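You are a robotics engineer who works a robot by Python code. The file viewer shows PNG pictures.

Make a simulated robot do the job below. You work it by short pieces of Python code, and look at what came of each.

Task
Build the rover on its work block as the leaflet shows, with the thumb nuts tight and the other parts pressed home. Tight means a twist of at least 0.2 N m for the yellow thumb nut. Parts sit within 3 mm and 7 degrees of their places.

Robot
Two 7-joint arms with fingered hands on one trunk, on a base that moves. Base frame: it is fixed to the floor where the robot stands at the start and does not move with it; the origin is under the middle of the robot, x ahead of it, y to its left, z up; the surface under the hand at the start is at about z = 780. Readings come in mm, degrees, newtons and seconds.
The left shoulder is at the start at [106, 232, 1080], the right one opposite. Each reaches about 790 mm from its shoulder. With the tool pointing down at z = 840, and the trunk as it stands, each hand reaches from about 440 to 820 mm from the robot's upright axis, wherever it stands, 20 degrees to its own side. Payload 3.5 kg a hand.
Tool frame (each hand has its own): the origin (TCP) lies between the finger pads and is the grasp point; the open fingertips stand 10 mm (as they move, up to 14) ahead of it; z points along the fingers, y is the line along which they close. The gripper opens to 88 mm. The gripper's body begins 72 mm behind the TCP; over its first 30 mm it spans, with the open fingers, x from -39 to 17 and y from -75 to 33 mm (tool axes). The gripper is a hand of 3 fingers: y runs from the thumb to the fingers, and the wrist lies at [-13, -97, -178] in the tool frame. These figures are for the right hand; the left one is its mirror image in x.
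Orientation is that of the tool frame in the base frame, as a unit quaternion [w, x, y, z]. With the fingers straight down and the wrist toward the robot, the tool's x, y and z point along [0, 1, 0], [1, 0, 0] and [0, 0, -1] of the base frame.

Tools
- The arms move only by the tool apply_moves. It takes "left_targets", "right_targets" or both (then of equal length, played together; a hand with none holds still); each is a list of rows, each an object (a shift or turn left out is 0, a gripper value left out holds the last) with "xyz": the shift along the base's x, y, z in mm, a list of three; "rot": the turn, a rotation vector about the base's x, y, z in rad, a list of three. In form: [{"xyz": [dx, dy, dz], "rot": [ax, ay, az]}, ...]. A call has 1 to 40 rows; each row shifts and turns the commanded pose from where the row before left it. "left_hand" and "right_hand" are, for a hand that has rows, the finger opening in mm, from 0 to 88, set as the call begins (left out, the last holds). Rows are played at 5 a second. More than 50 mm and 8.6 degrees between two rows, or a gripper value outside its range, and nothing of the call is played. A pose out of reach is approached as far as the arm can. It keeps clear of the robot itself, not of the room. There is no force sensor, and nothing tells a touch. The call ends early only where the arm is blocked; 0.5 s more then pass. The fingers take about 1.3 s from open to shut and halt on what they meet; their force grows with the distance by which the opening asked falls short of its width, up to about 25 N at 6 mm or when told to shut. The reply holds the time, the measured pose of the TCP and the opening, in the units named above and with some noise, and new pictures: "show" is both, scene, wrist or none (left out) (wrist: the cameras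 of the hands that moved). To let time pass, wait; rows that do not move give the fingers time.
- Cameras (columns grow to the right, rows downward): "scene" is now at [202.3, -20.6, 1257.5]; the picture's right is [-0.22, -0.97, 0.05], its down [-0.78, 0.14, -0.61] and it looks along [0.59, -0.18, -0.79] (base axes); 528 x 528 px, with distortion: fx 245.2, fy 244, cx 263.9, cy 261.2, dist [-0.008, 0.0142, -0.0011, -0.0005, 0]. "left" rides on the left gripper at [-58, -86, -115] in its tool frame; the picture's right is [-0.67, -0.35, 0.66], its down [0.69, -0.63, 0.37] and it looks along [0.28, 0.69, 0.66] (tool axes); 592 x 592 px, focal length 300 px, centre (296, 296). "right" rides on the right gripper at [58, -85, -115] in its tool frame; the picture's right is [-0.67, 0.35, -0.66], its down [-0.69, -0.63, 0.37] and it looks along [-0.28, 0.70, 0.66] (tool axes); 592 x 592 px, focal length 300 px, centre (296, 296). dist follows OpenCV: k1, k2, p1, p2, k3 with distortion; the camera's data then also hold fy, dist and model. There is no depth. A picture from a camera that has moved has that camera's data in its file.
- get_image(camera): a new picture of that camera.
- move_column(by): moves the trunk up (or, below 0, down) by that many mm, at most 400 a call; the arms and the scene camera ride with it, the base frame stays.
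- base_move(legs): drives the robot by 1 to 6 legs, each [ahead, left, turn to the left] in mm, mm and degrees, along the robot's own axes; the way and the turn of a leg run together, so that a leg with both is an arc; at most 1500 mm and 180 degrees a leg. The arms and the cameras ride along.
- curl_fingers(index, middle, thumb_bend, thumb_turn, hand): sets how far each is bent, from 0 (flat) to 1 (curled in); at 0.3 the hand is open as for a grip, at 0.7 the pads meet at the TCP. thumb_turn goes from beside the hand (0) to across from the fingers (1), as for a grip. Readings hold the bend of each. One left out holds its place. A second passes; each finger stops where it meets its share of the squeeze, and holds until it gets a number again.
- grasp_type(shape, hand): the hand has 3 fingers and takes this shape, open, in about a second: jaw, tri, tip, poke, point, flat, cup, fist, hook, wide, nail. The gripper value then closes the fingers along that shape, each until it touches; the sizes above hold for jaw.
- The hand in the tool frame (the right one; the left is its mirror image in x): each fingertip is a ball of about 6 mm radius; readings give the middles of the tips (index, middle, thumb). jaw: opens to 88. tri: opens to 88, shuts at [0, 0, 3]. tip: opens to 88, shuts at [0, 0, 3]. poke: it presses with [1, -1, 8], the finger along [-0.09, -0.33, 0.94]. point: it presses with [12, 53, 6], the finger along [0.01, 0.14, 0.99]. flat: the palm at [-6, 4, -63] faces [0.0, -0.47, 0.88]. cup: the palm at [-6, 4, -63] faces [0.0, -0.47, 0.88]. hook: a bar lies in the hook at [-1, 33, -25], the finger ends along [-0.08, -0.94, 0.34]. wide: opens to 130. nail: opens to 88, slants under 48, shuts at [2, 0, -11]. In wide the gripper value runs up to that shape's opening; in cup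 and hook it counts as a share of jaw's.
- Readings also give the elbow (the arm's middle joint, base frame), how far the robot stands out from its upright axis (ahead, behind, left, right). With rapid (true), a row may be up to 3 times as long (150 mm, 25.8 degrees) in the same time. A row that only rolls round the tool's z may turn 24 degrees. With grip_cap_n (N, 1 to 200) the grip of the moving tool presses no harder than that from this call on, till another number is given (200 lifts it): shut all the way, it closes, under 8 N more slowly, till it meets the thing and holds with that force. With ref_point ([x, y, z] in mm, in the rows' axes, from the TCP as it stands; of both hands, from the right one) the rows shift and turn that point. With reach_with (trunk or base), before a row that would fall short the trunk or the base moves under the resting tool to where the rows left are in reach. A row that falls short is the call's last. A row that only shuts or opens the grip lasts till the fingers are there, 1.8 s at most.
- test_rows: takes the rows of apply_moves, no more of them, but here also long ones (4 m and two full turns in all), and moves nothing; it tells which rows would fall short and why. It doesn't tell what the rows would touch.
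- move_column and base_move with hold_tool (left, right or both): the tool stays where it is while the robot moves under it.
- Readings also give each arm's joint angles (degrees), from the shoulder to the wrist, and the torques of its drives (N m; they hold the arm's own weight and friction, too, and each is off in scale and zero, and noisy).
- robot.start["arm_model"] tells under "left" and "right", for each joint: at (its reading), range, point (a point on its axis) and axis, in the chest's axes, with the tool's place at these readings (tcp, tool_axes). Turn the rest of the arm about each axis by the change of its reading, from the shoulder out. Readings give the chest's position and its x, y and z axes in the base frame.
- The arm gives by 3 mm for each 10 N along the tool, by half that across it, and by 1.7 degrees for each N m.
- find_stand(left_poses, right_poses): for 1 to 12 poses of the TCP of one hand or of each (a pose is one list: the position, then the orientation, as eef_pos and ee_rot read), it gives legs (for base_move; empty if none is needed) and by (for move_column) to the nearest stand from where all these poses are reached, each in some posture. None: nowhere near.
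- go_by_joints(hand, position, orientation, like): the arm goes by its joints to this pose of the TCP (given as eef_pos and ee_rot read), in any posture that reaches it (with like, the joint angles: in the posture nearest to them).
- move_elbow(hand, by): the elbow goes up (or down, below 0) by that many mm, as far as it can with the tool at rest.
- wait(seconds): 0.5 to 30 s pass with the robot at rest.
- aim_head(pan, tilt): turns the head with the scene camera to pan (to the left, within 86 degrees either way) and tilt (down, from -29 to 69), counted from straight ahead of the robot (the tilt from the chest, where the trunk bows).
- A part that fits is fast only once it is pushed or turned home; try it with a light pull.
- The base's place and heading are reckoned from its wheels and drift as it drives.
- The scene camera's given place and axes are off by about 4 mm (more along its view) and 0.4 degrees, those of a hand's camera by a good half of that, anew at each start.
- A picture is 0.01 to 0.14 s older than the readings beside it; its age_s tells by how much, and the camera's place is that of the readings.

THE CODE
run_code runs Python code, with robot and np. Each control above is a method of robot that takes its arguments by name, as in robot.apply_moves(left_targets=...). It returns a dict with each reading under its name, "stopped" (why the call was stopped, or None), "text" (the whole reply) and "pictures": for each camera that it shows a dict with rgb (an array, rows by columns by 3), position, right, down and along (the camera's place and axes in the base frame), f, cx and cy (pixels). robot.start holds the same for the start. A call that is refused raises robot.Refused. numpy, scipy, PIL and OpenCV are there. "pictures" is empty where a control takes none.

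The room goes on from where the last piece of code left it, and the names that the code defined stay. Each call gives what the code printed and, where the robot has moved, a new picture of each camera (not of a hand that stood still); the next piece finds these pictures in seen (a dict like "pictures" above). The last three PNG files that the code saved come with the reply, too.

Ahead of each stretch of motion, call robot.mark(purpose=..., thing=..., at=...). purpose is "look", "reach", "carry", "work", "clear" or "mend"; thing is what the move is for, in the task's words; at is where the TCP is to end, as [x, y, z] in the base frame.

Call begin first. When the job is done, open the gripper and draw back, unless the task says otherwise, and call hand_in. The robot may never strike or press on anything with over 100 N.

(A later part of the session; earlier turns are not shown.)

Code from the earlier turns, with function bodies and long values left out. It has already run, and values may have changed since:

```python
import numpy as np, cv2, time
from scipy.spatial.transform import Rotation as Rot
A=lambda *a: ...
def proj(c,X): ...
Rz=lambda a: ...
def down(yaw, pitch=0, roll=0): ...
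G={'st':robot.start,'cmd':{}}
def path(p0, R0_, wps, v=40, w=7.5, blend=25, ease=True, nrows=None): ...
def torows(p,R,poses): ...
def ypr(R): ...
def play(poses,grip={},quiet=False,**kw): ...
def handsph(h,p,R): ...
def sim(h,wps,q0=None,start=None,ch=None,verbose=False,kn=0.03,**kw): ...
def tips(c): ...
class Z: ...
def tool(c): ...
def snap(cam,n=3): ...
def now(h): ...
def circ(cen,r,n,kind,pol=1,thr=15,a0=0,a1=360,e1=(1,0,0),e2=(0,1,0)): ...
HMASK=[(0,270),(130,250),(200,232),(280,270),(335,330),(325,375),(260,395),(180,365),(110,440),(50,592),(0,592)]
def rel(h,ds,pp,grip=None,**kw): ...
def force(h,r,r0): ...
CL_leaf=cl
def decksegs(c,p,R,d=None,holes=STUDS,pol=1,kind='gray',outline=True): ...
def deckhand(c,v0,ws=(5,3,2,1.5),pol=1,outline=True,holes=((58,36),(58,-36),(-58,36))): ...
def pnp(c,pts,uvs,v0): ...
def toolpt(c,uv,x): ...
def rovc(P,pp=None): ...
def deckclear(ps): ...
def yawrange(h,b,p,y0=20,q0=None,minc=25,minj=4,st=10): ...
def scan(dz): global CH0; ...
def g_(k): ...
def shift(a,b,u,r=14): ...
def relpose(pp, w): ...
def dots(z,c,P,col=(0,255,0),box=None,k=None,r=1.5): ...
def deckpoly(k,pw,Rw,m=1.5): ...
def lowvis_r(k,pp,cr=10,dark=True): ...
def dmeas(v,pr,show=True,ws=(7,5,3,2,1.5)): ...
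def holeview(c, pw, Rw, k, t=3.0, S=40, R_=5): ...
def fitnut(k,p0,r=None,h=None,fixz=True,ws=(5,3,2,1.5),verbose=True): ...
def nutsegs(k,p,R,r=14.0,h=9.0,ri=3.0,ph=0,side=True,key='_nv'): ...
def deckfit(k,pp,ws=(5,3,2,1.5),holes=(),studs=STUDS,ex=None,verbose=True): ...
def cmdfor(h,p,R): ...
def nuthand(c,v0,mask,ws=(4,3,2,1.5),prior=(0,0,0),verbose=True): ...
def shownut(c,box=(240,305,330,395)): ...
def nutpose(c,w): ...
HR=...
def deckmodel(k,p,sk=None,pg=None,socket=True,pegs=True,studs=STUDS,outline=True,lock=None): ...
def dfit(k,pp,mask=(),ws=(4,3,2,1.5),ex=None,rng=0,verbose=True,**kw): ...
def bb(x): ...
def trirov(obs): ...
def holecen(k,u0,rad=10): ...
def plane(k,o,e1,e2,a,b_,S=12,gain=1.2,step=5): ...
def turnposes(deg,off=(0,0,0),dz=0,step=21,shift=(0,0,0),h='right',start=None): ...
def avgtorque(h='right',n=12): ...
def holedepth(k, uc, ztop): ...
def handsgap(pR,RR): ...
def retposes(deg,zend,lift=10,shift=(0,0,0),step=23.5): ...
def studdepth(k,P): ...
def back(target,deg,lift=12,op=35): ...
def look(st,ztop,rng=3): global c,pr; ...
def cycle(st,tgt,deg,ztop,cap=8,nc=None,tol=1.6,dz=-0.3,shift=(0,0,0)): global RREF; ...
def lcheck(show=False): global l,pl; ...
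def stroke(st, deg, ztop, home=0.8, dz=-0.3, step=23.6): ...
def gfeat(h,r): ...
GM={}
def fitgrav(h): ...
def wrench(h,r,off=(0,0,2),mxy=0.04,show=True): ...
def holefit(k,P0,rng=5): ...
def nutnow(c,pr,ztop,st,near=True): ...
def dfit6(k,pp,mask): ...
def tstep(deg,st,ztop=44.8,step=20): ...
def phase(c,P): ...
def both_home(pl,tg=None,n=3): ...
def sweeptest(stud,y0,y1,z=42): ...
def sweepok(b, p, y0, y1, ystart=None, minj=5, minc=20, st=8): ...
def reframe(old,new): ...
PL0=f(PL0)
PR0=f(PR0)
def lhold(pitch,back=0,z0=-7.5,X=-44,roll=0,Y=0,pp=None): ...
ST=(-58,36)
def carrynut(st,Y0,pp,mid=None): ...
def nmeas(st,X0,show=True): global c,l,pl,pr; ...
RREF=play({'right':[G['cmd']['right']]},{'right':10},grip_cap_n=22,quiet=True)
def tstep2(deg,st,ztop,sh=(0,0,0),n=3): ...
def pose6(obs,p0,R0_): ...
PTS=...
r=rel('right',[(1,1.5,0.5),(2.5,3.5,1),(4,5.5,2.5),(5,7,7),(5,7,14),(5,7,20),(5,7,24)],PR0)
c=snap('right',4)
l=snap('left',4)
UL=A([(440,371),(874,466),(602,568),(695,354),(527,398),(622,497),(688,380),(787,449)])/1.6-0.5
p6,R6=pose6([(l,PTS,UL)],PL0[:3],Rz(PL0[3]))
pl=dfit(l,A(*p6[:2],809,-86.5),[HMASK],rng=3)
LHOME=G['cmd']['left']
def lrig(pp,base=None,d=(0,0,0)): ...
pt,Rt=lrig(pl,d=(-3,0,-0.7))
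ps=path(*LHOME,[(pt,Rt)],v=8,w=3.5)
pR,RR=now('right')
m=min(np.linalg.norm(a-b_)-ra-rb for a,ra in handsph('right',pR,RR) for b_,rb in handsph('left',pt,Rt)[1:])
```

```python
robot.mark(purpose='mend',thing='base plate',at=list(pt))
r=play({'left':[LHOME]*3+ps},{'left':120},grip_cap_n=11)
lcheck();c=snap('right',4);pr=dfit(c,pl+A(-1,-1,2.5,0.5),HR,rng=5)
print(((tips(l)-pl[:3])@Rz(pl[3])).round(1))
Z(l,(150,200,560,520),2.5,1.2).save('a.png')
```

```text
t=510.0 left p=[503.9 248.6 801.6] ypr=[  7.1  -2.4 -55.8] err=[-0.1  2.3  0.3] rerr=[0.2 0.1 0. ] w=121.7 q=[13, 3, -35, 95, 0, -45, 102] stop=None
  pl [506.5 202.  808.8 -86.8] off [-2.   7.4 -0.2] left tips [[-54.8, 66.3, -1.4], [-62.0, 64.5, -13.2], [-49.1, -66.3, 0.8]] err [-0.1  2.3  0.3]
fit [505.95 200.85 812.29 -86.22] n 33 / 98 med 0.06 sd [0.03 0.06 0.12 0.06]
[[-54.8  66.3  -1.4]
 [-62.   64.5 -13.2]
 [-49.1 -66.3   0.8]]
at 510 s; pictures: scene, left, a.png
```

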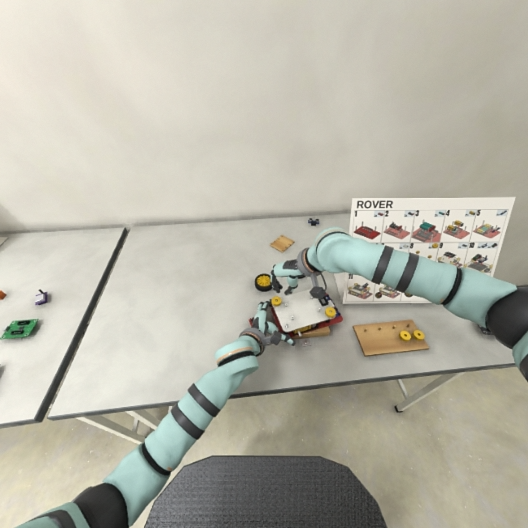

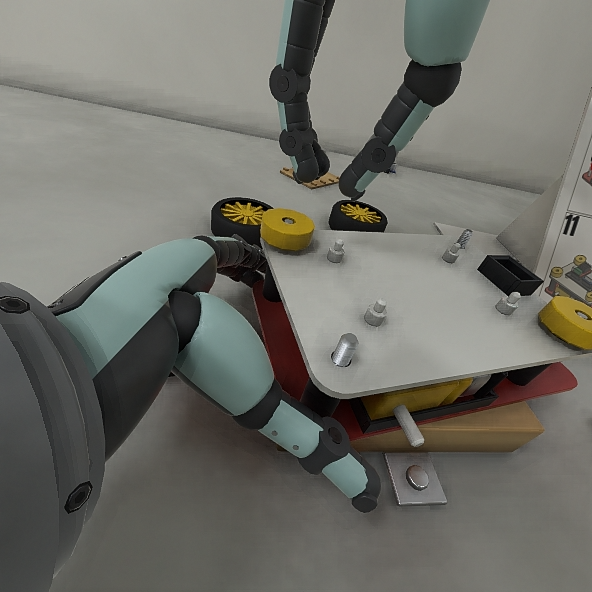

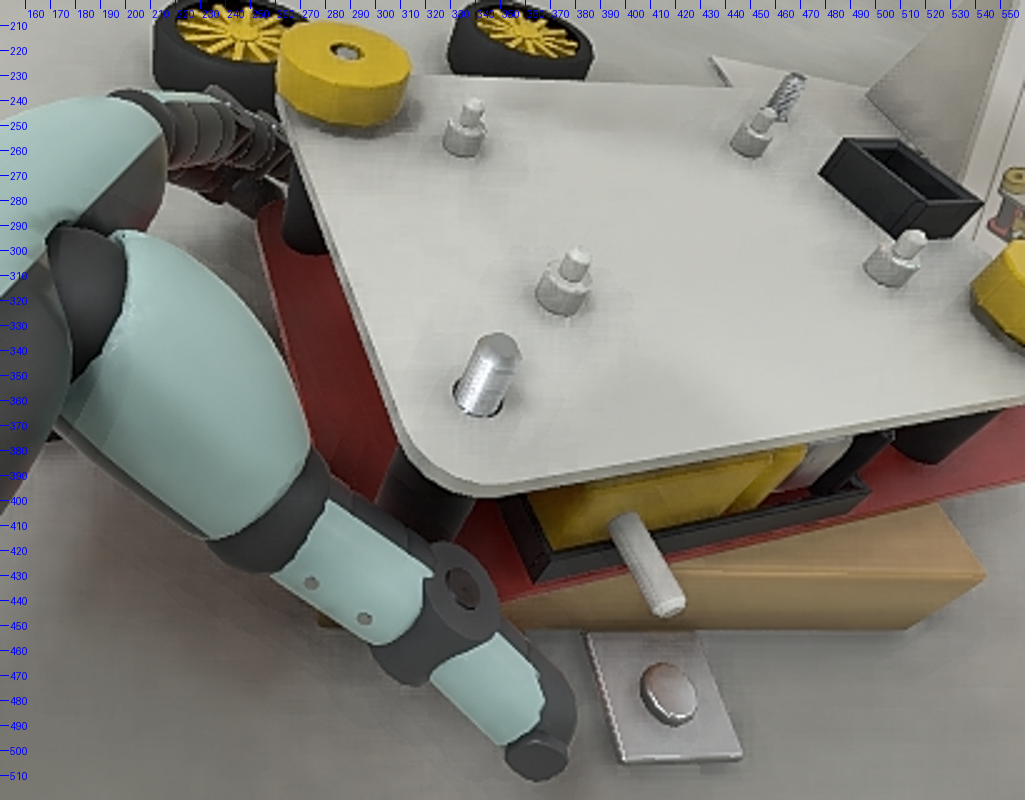

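```python
pc,Rc=G['cmd']['left']
r=play({'left':[(pc,Rc)]},{'left':90},grip_cap_n=13);lcheck()
LEND=lrig(PL0,d=(-3,0,-0.7))
def linterp(a,b,f): return a[0]+(b[0]-a[0])*f,Rot.from_rotvec(Rot.from_matrix(b[1]@a[1].T).as_rotvec()*f).as_matrix()@a[1]
LS=(pc,Rc)
r=play({'left':[linterp(LS,LEND,f) for f in (0.07,0.2,0.33)]});lcheck()
Z(l,(150,200,560,520),2.5,1.2).save('a.png')
```

```text
t=511.3 left p=[503.4 249.6 802.2] ypr=[  7.1  -2.2 -55.9] err=[-0.6  3.4  0.9] rerr=[ 0.1 -0.1 -0. ] w=95.0 q=[13, 3, -35, 95, 0, -45, 102] stop=None
  pl [505.7 202.3 808.8 -86.8] off [-2.1  6.5 -0.2] left tips [[-47.4, 53.6, -3.7], [-55.0, 48.1, -16.9], [-44.2, -56.1, -2.6]] err [-0.6  3.4  0.9]
t=512.4 left p=[505.6 250.8 803.9] ypr=[  3.6  -2.1 -56.2] err=[0.7 4.9 2.6] rerr=[-0.2 -0.2  0.7] w=92.1 q=[17, 9, -39, 95, 5, -44, 105] stop=None
  pl [505.1 201.8 809.  -87.9] off [-1.5  6.1  0. ] left tips [[-46.4, 54.7, -2.8], [-51.1, 48.3, -16.5], [-48.3, -54.6, 0.4]] err [0.7 4.9 2.6]
at 512 s; pictures: scene, left, a.png
```

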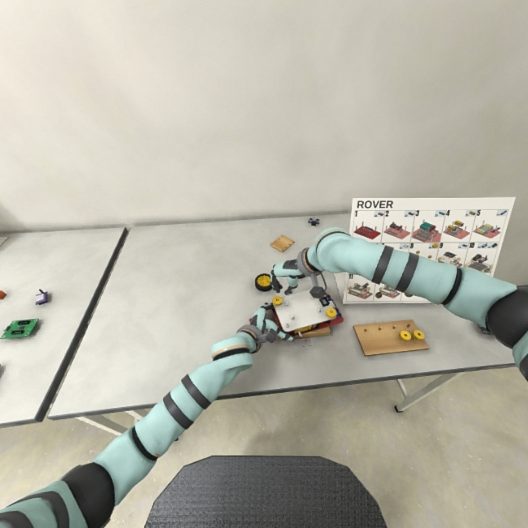

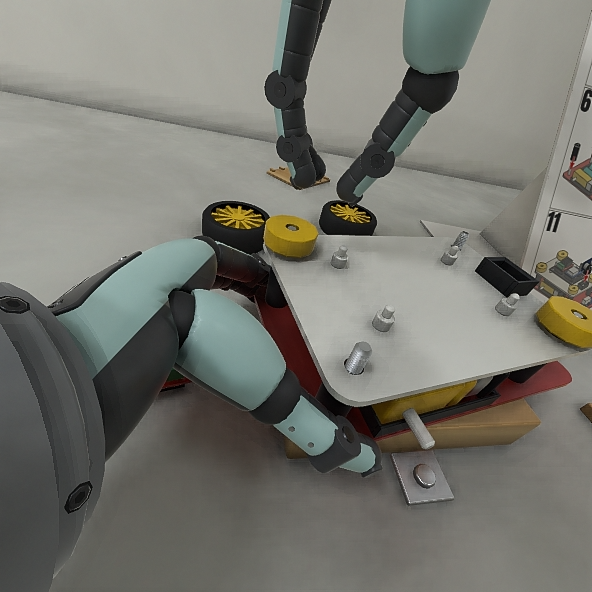

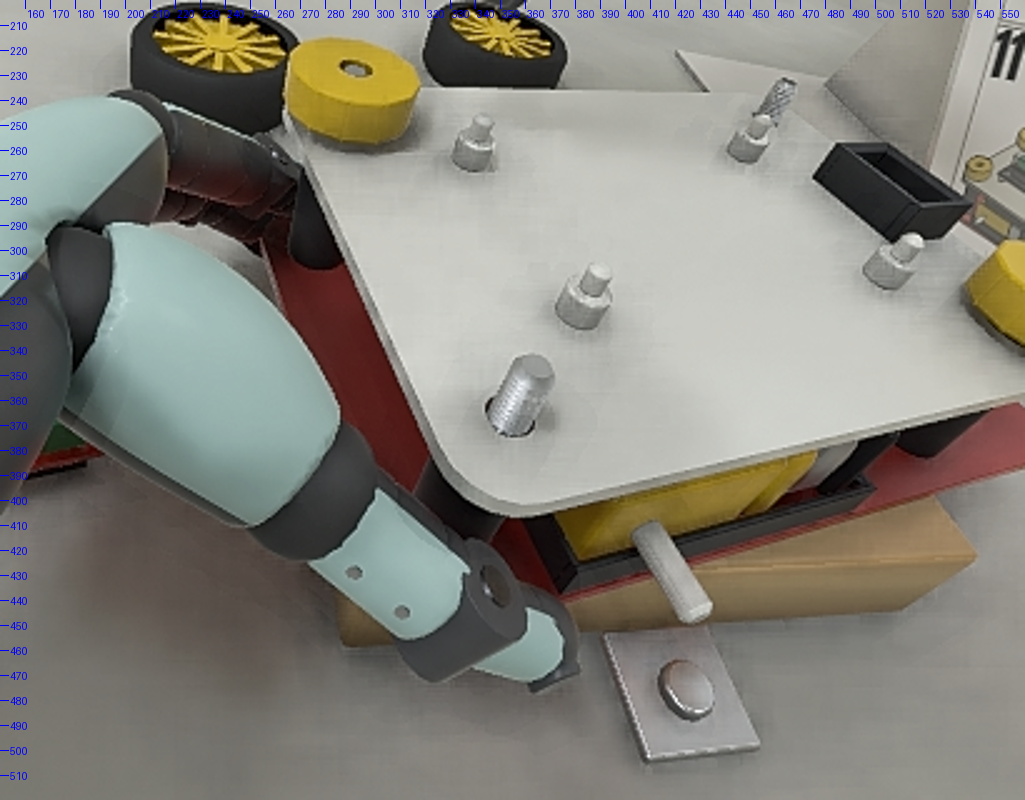

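```python
c=snap('right',4);pr=dfit(c,pl+A(-0.5,-1,3,0.5),HR,rng=4)
pS=rovc((57.9,-2,43),pr);Rs=down(pr[3]+180)
pc,Rc=G['cmd']['right'];p2,R2=cmdfor('right',pS+A(0,0,16),Rs)
wr=[(p2*A(1,1,0)+A(0,0,pc[2]+2),R2),(p2,R2)]
sim('right',wr,blend=15);ps=path(pc,Rc,wr,v=28,w=7.5,blend=12)
print(robot.test_rows(right_targets=torows(pc,Rc,ps))['text'].split('right fingertips')[0],len(ps),pS)
robot.mark(purpose='mend',thing='rover',at=list(pS))
r=play({'right':ps},{'right':33},grip_cap_n=8)
c=snap('right',4);pr=dfit(c,pr,HR,rng=5);print(((tips(c)-pr[:3])@Rz(pr[3])).round(1),((tool(c)[0]-pr[:3])@Rz(pr[3])).round(1));lcheck()
z=Z(c,(100,150,450,500),2.6,1.2)
for s_ in deckmodel(c,pr): dots(z,c,s_[0],(255,0,0),box=(100,150),k=2.6)
z.save('a.png')
```

```text
fit [504.82 199.68 811.64 -87.3 ] n 36 / 98 med 0.08 sd [0.04 0.06 0.11 0.06]
sim right rows 8 ok True clear leaf/wall/table [ 88. 404. 134.] jointmargin 33 q [ 59.  43. -50.  71. 131. -94. -51.] elbow [ 246.  -23. 1071.]
every row is in reach
 8 [505.55 141.75 854.64]
t=515.2 right p=[507.2 139.3 870.2] ypr=[92.7  0.1  0.2] err=[-0.2  0.   0.9] rerr=[-0.1  0.1 -0. ] w=32.9 q=[62, 45, -55, 72, 133, -90, -52] stop=None
fit [502.15 195.52 811.87 -87.28] n 54 / 98 med 0.1 sd [0.05 0.11 0.14 0.07]
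[[34.  -3.1 55.2]
 [34.5 11.1 55.8]
 [79.4  2.9 56.6]] [56.4  2.3 58.3]
  pl [506.3 200.  809.6 -88.4] off [-0.   7.6  0.6] left tips [[-47.7, 53.6, -1.8], [-52.6, 47.4, -14.5], [-49.3, -56.7, 1.1]] err [1.3 4.2 4.2]
at 515 s; pictures: scene, right, a.png
```

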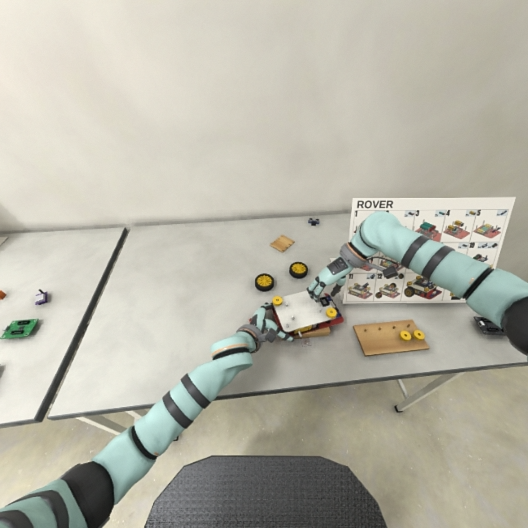

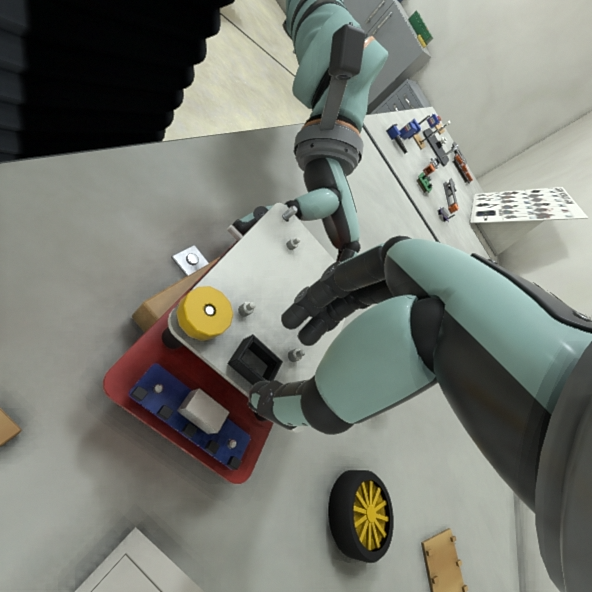

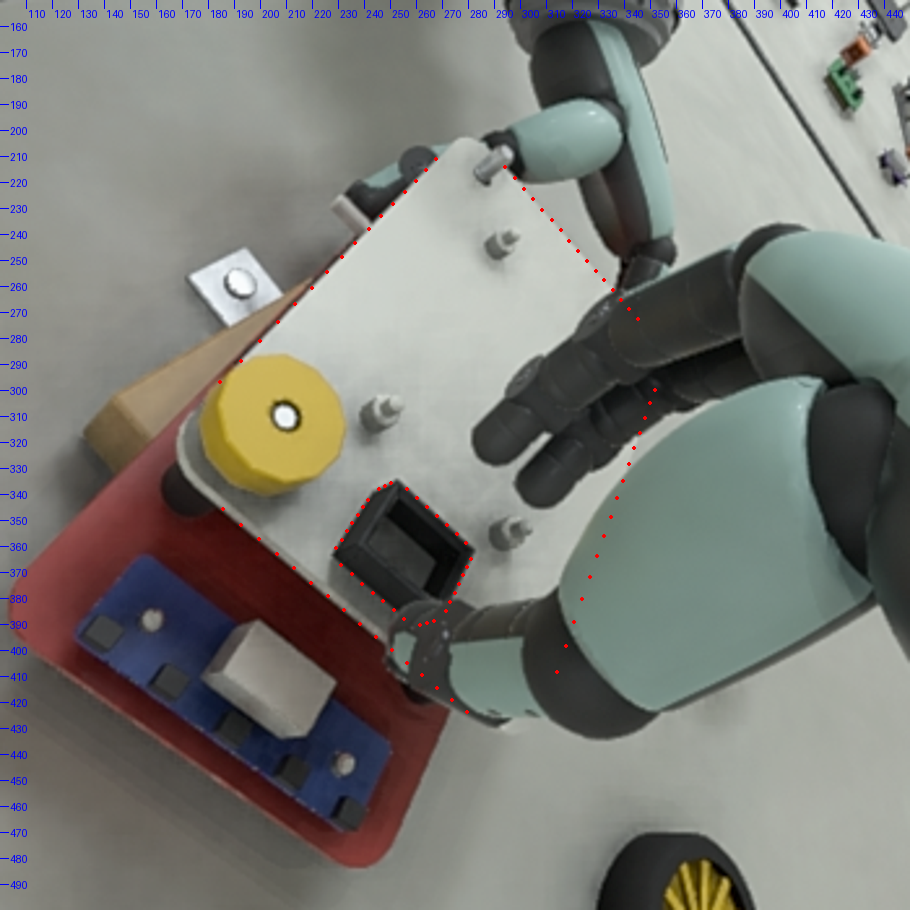

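```python
r=rel('right',[(0.8,-2.2,-2),(1.5,-4.2,-6),(1.5,-4.2,-11.5),(1.5,-4.2,-15)],pr)
c=snap('right',4);pr=dfit(c,pr,HR,rng=3);print(((tips(c)-pr[:3])@Rz(pr[3])).round(1),((tool(c)[0]-pr[:3])@Rz(pr[3])).round(1))
r=play({'right':[G['cmd']['right']]},{'right':5},grip_cap_n=9)
c=snap('right',4);pr=dfit(c,pr,HR,rng=3);print(((tips(c)-pr[:3])@Rz(pr[3])).round(1));lcheck()
Z(l,(350,150,592,350),4,1.2).save('a.png')
```

```text
t=516.5 right p=[502.7 139.2 854.8] ypr=[92.8  0.1  0.1] err=[-0.6  1.7  0.5] rerr=[-0.   0.   0.1] w=32.9 q=[60, 44, -55, 72, 132, -89, -53] stop=None
fit [502.86 196.61 811.97 -87.26] n 42 / 98 med 0.07 sd [0.05 0.13 0.13 0.07]
[[34.9 -8.4 39.7]
 [35.4  5.8 40.3]
 [80.3 -2.3 41.1]] [57.3 -2.9 42.8]
t=517.6 right p=[503.  139.6 854.8] ypr=[92.8  0.1  0.1] err=[-0.3  2.1  0.5] rerr=[-0.   0.   0.1] w=16.0 q=[60, 44, -55, 72, 132, -89, -53] stop=None
fit [502.76 196.55 812.02 -87.25] n 42 / 98 med 0.08 sd [0.05 0.13 0.13 0.06]
[[43.5 -7.7 39.9]
 [43.   6.2 39.8]
 [72.1 -2.8 40.8]]
  pl [504.7 206.3 809.5 -87.8] off [-5.9  4.9  0.5] left tips [[-40.2, 55.1, -2.7], [-45.2, 47.0, -14.7], [-42.8, -55.1, 1.2]] err [-0.1  3.8  3.7]
at 518 s; pictures: scene, right, a.png
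```

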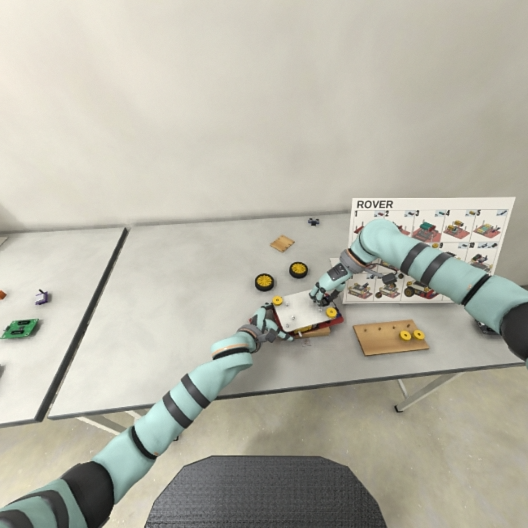

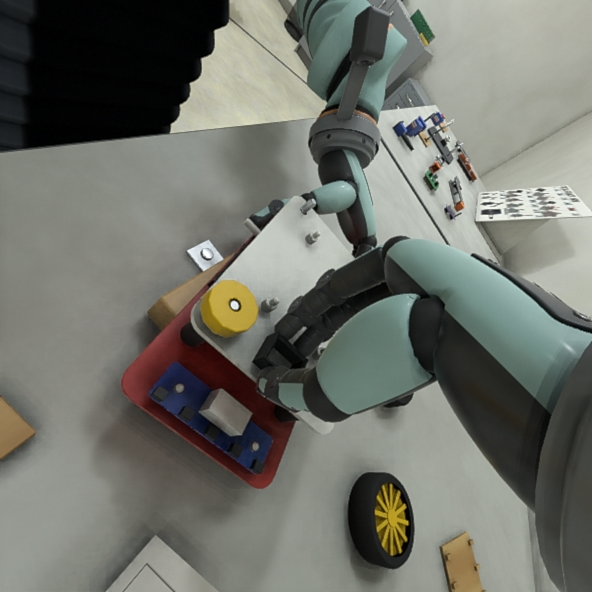

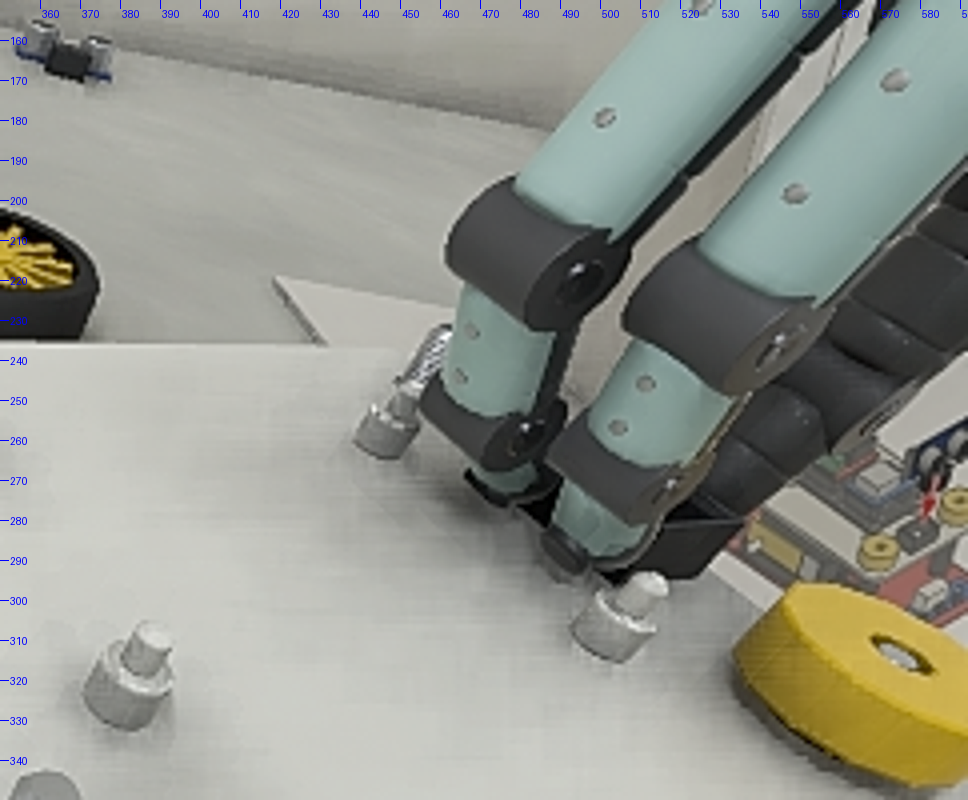

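```python
plg=A(505.1,201.8,809.,-87.9)
d=rovc((57.9,0,0),PL0)-rovc((57.9,0,0),plg);d[2]=0;print(d)
RS=G['cmd']['right'];RE=(RS[0]+d,Rz(PL0[3]-plg[3])@RS[1]);LS=G['cmd']['left'];LE=(LEND[0]+A(0,0,-1),LEND[1])
fs=(0.06,0.2,0.4,0.6,0.8,0.94,1)
r=play({'right':[linterp(RS,RE,f) for f in fs],'left':[linterp(LS,LE,f) for f in fs]})
c=snap('right',4);pr=dfit(c,A(496,196,812,-99),HR,rng=6);print(((tips(c)-pr[:3])@Rz(pr[3])).round(1))
l=snap('left',4);pl=dfit(l,PL0,[HMASK],rng=4,socket=False,ex=lambda p:np.r_[(p[2]-809)*0.5]);print('off',(Rz(-PL0[3])@(pl[:3]-PL0[:3])).round(1),((tips(l)-pl[:3])@Rz(pl[3])).round(1))
Z(l,(150,200,592,520),2.3,1.2).save('a.png')
```

```text
[-18.47   0.36   0.  ]
t=519.5 right p=[484.6 140.6 854.9] ypr=[80.7  0.1  0.2] err=[-0.2  2.7  0.6] rerr=[-0.1  0.1  0. ] w=15.9 q=[56, 51, -56, 84, 125, -76, -44] stop=None
t=519.5 left p=[504.9 247.4 804.2] ypr=[ -5.3  -2.1 -56.1] err=[-1.6  2.4  3.9] rerr=[-0.1 -0.2  0.2] w=91.1 q=[24, 17, -44, 93, 17, -38, 100] stop=None
fit [494.31 196.42 812.   -95.94] n 43 / 98 med 0.11 sd [0.06 0.12 0.14 0.07]
[[42.8 -6.8 39.9]
 [43.   6.9 39.3]
 [71.2 -3.5 39.6]]
fit [496.89 200.04 808.67 -97.24] n 30 / 64 med 0.25 sd [0.08 0.18 0.1  0.07]
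off [ 1.6 -1.7 -0.3] [[-44.7  52.6  -2. ]
 [-51.   46.6 -14.3]
 [-45.3 -55.4   1.4]]
at 520 s; pictures: scene, right, left, a.png
```

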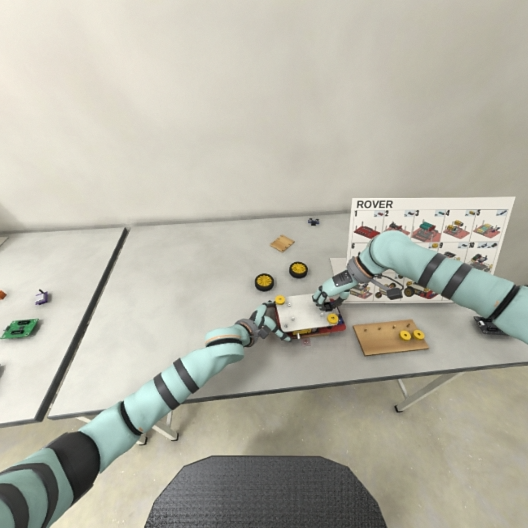

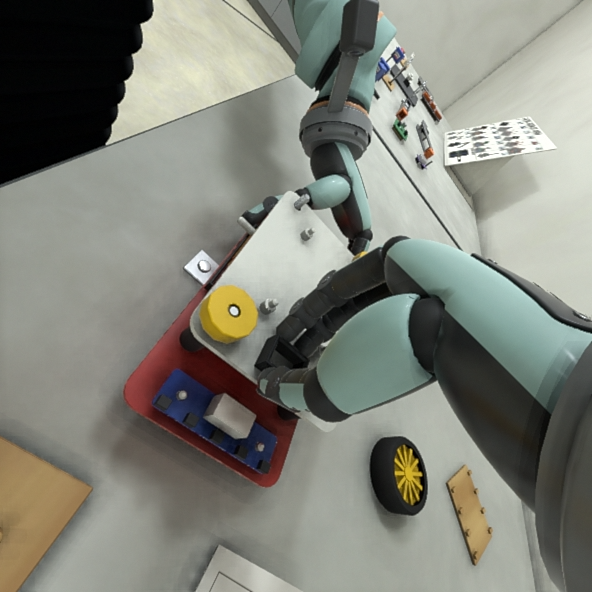

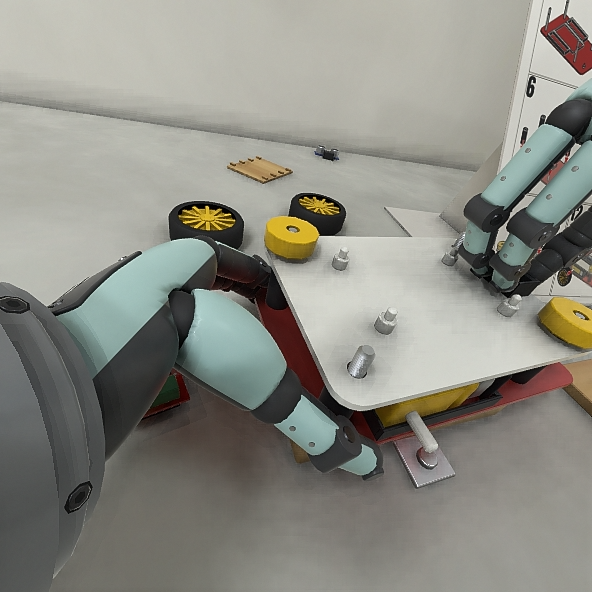

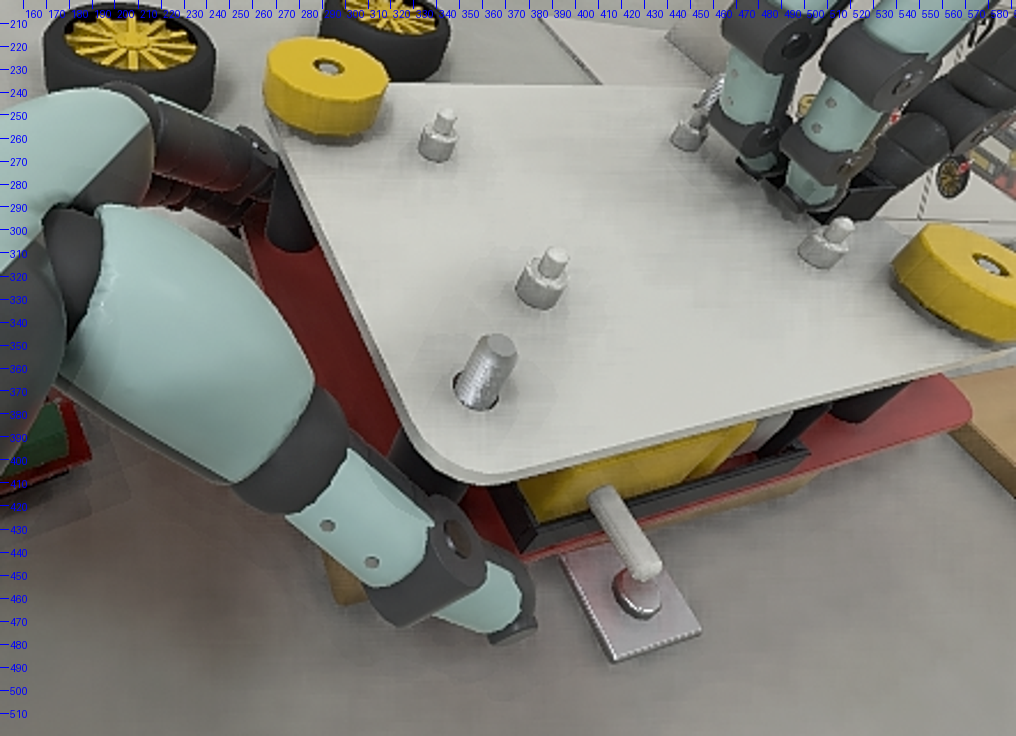

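```python
r=rel('left',[(0,0,0),(0,0,0),(0,0,-1.5),(0,0,-3)],PL0,grip=106,grip_cap_n=13)
l=snap('left',4);pl=dfit(l,pl,[HMASK],rng=4,socket=False,ex=lambda p:np.r_[(p[2]-809)*0.5]);print('off',(Rz(-PL0[3])@(pl[:3]-PL0[:3])).round(1),((tips(l)-pl[:3])@Rz(pl[3])).round(1))
r=play({'left':[G['cmd']['left']]},{'left':88},grip_cap_n=13)
l=snap('left',4);pl=dfit(l,pl,[HMASK],rng=4,socket=False,ex=lambda p:np.r_[(p[2]-809)*0.5]);print('off',(Rz(-PL0[3])@(pl[:3]-PL0[:3])).round(1),((tips(l)-pl[:3])@Rz(pl[3])).round(1))
Z(l,(150,200,592,520),2.3,1.2).save('a.png')
```

```text
t=521.6 left p=[506.8 246.5 799.2] ypr=[ -5.4  -2.8 -55.9] err=[0.2 1.6 1.9] rerr=[0.2 0.5 0.2] w=108.7 q=[24, 17, -44, 92, 17, -38, 100] stop=None
fit [498.89 203.85 808.31 -96.76] n 35 / 64 med 0.09 sd [0.04 0.16 0.08 0.05]
off [-2.5 -0.4 -0.7] [[-44.9  61.7  -6. ]
 [-50.9  61.5 -18.4]
 [-45.9 -60.2  -1.7]]
t=522.9 left p=[505.5 247.2 799.7] ypr=[ -5.6  -2.2 -55.9] err=[-1.1  2.3  2.4] rerr=[ 0.1 -0.1 -0.1] w=94.9 q=[24, 17, -44, 92, 17, -38, 99] stop=None
fit [499.61 200.52 808.28 -96.85] n 34 / 64 med 0.08 sd [0.05 0.26 0.08 0.05]
off [ 0.7  0.9 -0.7] [[-44.8  51.6  -6.1]
 [-50.6  46.  -20. ]
 [-46.  -57.   -2.7]]
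at 523 s; pictures: scene, left, a.png
```

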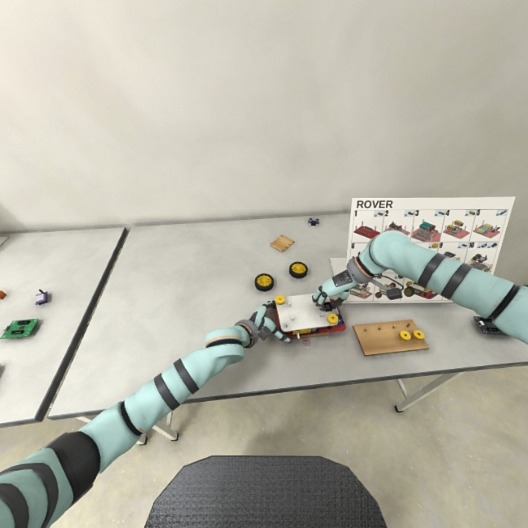

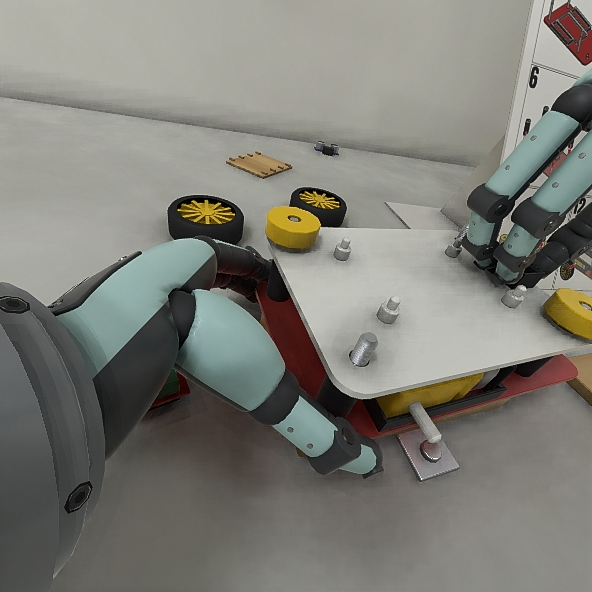

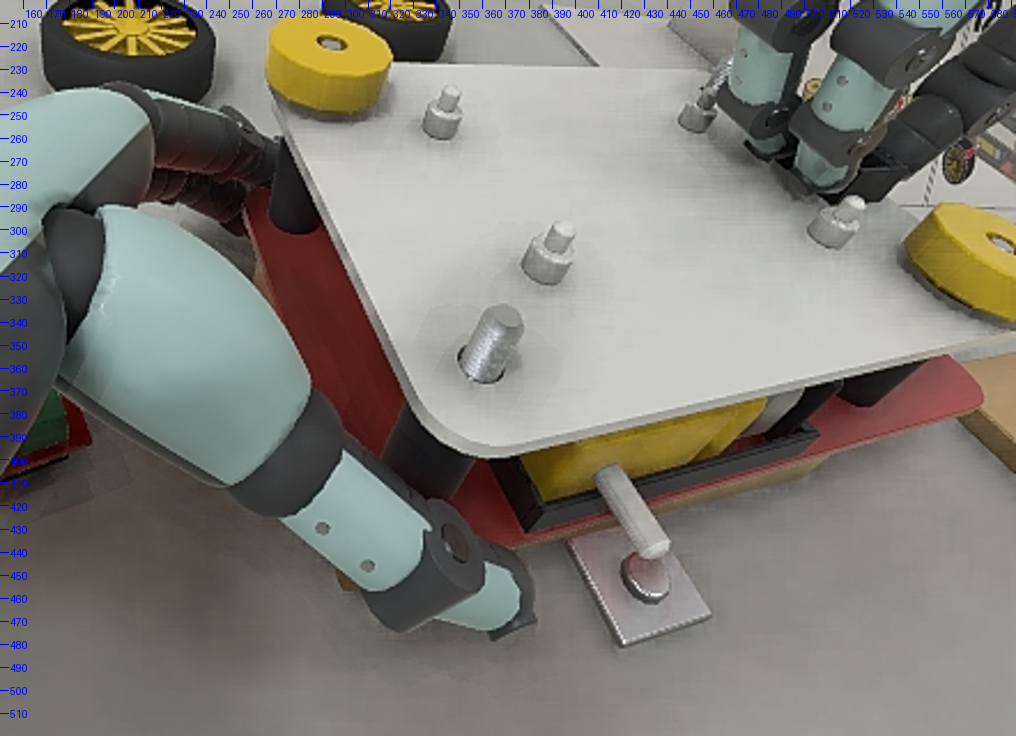

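```python
RS=G['cmd']['right'];RE=(RS[0]+Rz(PL0[3])@A(-1,-4.4,0),Rz(-2.5)@RS[1]);LS=G['cmd']['left'];LE=(LS[0]+Rz(PL0[3])@A(0,2.0,0.5),LS[1])
fs=(0.3,0.7,1)
r=play({'right':[linterp(RS,RE,f) for f in fs],'left':[linterp(LS,LE,f) for f in fs]})
c=snap('right',4);pr=dfit(c,A(495,196,812,-99),HR,rng=5)
l=snap('left',4);pl=dfit(l,PL0,[HMASK],rng=4,socket=False,ex=lambda p:np.r_[(p[2]-808.5)*0.5]);print('off',(Rz(-PL0[3])@(pl[:3]-PL0[:3])).round(1),((tips(l)-pl[:3])@Rz(pl[3])).round(1))
Z(l,(150,200,592,520),2.3,1.2).save('a.png')
Z(CL_leaf,(0,0,592,592),1.7,1.0).save('b.png')
```

```text
t=524.0 right p=[480.9 139.7 854. ] ypr=[78.1 -0.   0.2] err=[ 0.3  0.1 -0.3] rerr=[-0.2  0.1 -0.1] w=15.9 q=[55, 52, -56, 86, 122, -73, -41] stop=None
t=524.0 left p=[504.5 247.8 800. ] ypr=[ -5.9  -2.4 -55.9] err=[-4.1  3.2  2.2] rerr=[ 0.1  0.1 -0.4] w=92.3 q=[25, 17, -44, 92, 17, -37, 99] stop=None
fit [493.38 194.34 811.51 -97.77] n 36 / 98 med 0.16 sd [0.07 0.13 0.14 0.09]
fit [496.14 204.33 808.1  -98.21] n 35 / 64 med 0.08 sd [0.05 0.16 0.08 0.05]
off [-2.5 -3.2 -0.9] [[-41.5  53.1  -5.5]
 [-48.6  47.7 -19.7]
 [-42.1 -55.1  -2.1]]
at 524 s; pictures: scene, a.png, b.png
```

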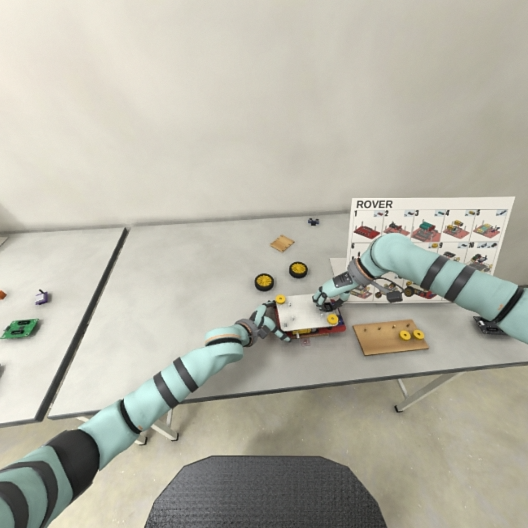

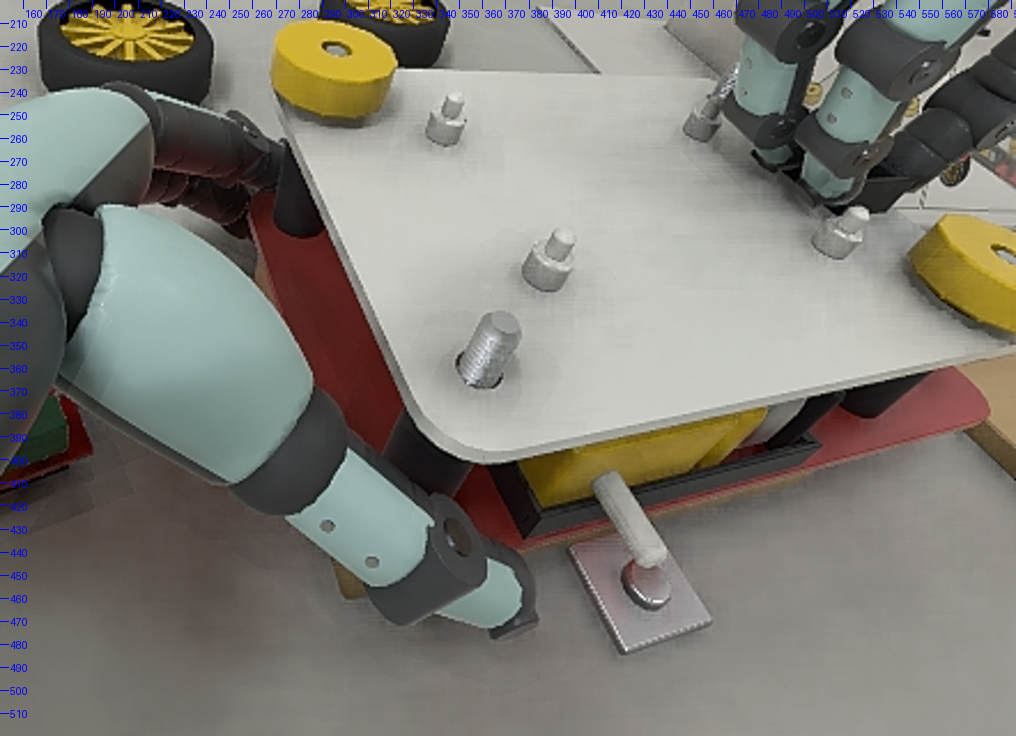

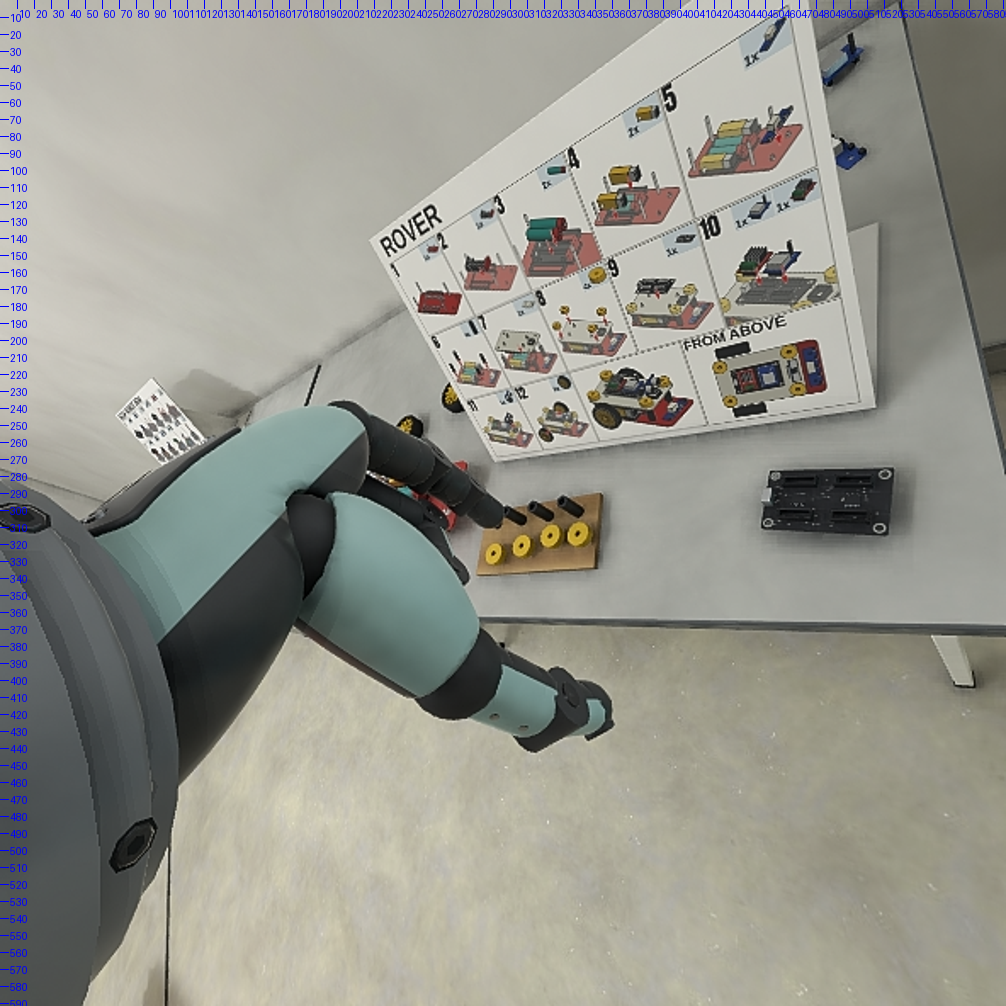

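```python
g=[robot.get_image(camera='right') for i in range(3)]
print([k for k in g[0].keys()])
for x in g: print({k:v for k,v in x.items() if 'torque' in k or k=='t'})
print(GM['right'][1])
```

```text
['stopped', 'text', 'taken', 'pictures']
{}
{}
{}
[0.55 0.37 0.15 0.24 0.08 0.06 0.03]
at 524 s; pictures: none, as the robot has not moved
```

```python
pc,Rc=G['cmd']['right']
pt=rovc((*ST,43+14),pr);p2,R2=cmdfor('right',pt,down(135))
robot.mark(purpose='reach',thing='thumb nut',at=list(pt-A(0,0,14)))
wr=[(pc+A(0,0,20),Rc),(p2+A(0,0,8),R2),(p2,R2)]
ps=[(pc,Rc)]*2+path(pc,Rc,wr,v=28,w=7.5,blend=10)
print(robot.test_rows(right_targets=torows(pc,Rc,ps))['text'].split('right fingertips')[0],len(ps))
r=play({'right':ps},{'right':35});lcheck()
c=snap('right',4);pr=dfit(c,pr,HR,rng=5,ex=lambda p:np.r_[(p[2]-811.5)*0.5])
P,o,dep=nutnow(c,pr,44.1,ST,near=False);print(o,dep,(P-pr[:3])@Rz(pr[3]))
z=Z(c,(200,280,340,420),6,1.2);dots(z,c,circ(P,3.15,12,'gray')[0],(255,0,0),box=(200,280),k=6);z.save('a.png')
```

```text
every row is in reach
 13
t=527.8 right p=[536.5 248.9 868.5] ypr=[135.    0.3  -0. ] err=[-0.1  2.1 -0.4] rerr=[ 0.   0.1 -0.1] w=32.7 q=[78, 14, -61, 35, 145, -122, -75] stop=None
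  pl [499.2 202.5 808.5 -98. ] off [-1.2  0.1 -0.5] left tips [[-42.9, 52.8, -5.8], [-49.8, 47.8, -19.9], [-43.7, -54.4, -2.2]] err [-0.2  2.4  2.2]
fit [496.33 196.93 811.03 -97.45] n 45 / 98 med 0.19 sd [0.04 0.06 0.09 0.07]
[-3.39 -0.28 13.33] (np.float64(0.18), 250) [-59.33  35.29  44.1 ]
at 528 s; pictures: scene, right, a.png
```

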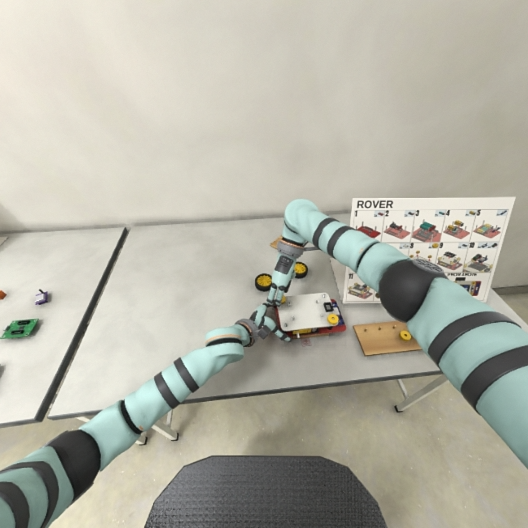

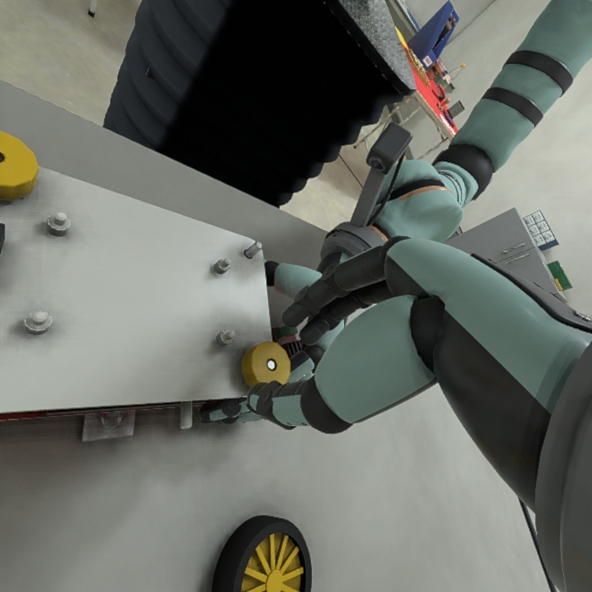

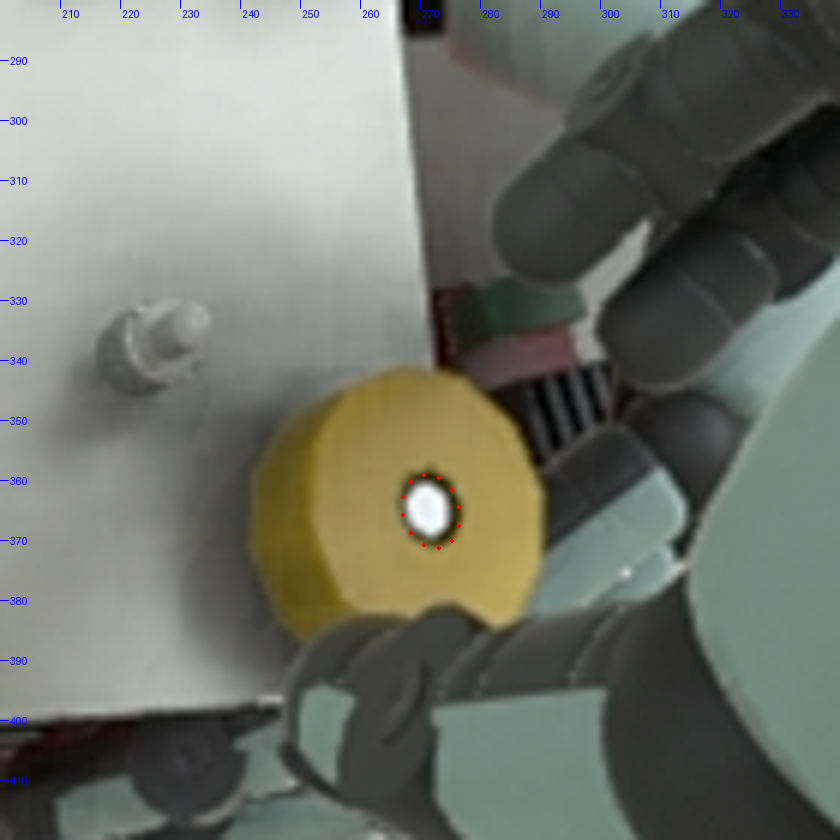

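```python
uc=proj(c,P);ul0=proj(l,rovc((-58,36.5,44.5),pl));print(ul0)
bx=(265,200,325,260);z=Z(l,bx,14,1.2);z.save('a.png')
u1=proj(l,rovc((58,-35.5,44.2),pl));print(u1);bx=(545,275,592,322);z=Z(l,bx,14,1.2);z.save('b.png')
```

```text
[286.45 222.16]
[580.6  311.71]
at 528 s; pictures: a.png, b.png
```

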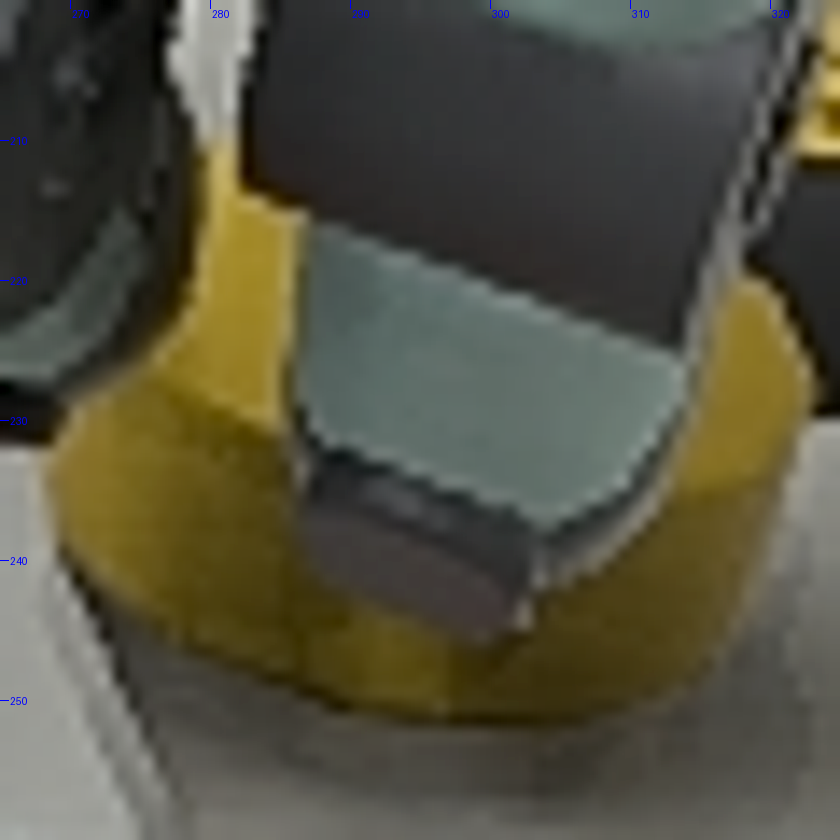

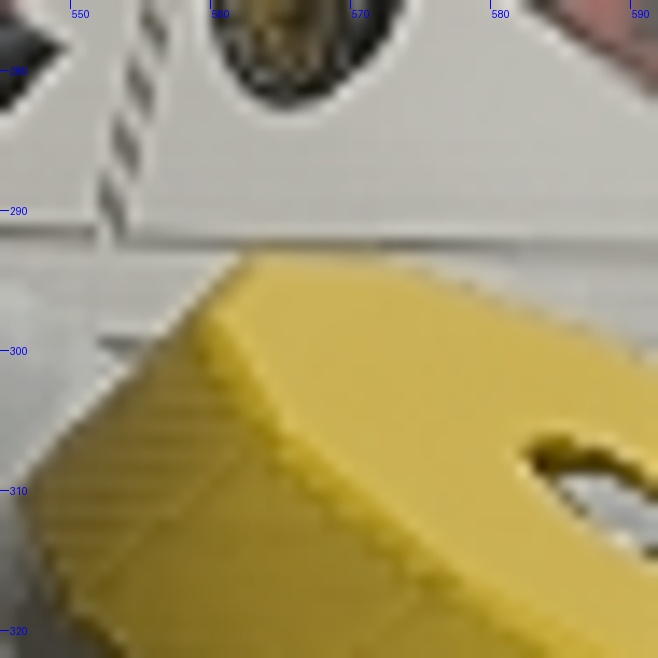

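```python
pl=dfit(l,pl+np.r_[Rz(pl[3])@A(4.5,0,0),0],[HMASK],rng=2);print('off',(Rz(-PL0[3])@(pl[:3]-PL0[:3])).round(1),((tips(l)-pl[:3])@Rz(pl[3])).round(1))
bx=(240,190,592,420);z=Z(l,bx,4,1.2)
for s_ in G['segs']: dots(z,l,s_[0],(255,0,0),box=bx,k=4)
dots(z,l,pl[:3]+PTS@Rz(pl[3]).T,(0,255,0),box=bx,k=4)
for st in ((-58,36.5),(58,-35.5)):
    for dz in (0,8.3): dots(z,l,circ(rovc((*st,44.2-dz),pl),12.6,20,'gray')[0],(0,0,255),box=bx,k=4)
z.save('a.png')
bx=(0,130,330,430);z=Z(c,bx,4,1.2)
for s_ in deckmodel(c,pr): dots(z,c,s_[0],(255,0,0),box=bx,k=4)
dots(z,c,pr[:3]+PTS@Rz(pr[3]).T,(0,255,0),box=bx,k=4)
for st in ((-58,36.5),(58,-35.5)):
    for dz in (0,8.3): dots(z,c,circ(rovc((*st,44.2-dz),pr),12.6,20,'gray')[0],(0,0,255),box=bx,k=4)
z.save('b.png')
```

```text
fit [498.54 197.5  808.39 -97.99] n 65 / 98 med 0.1 sd [0.03 0.16 0.06 0.04]
off [ 3.8  0.4 -0.6] [[-47.9  52.7  -5.7]
 [-54.8  47.7 -19.8]
 [-48.7 -54.4  -2.1]]
at 528 s; pictures: a.png, b.png
```

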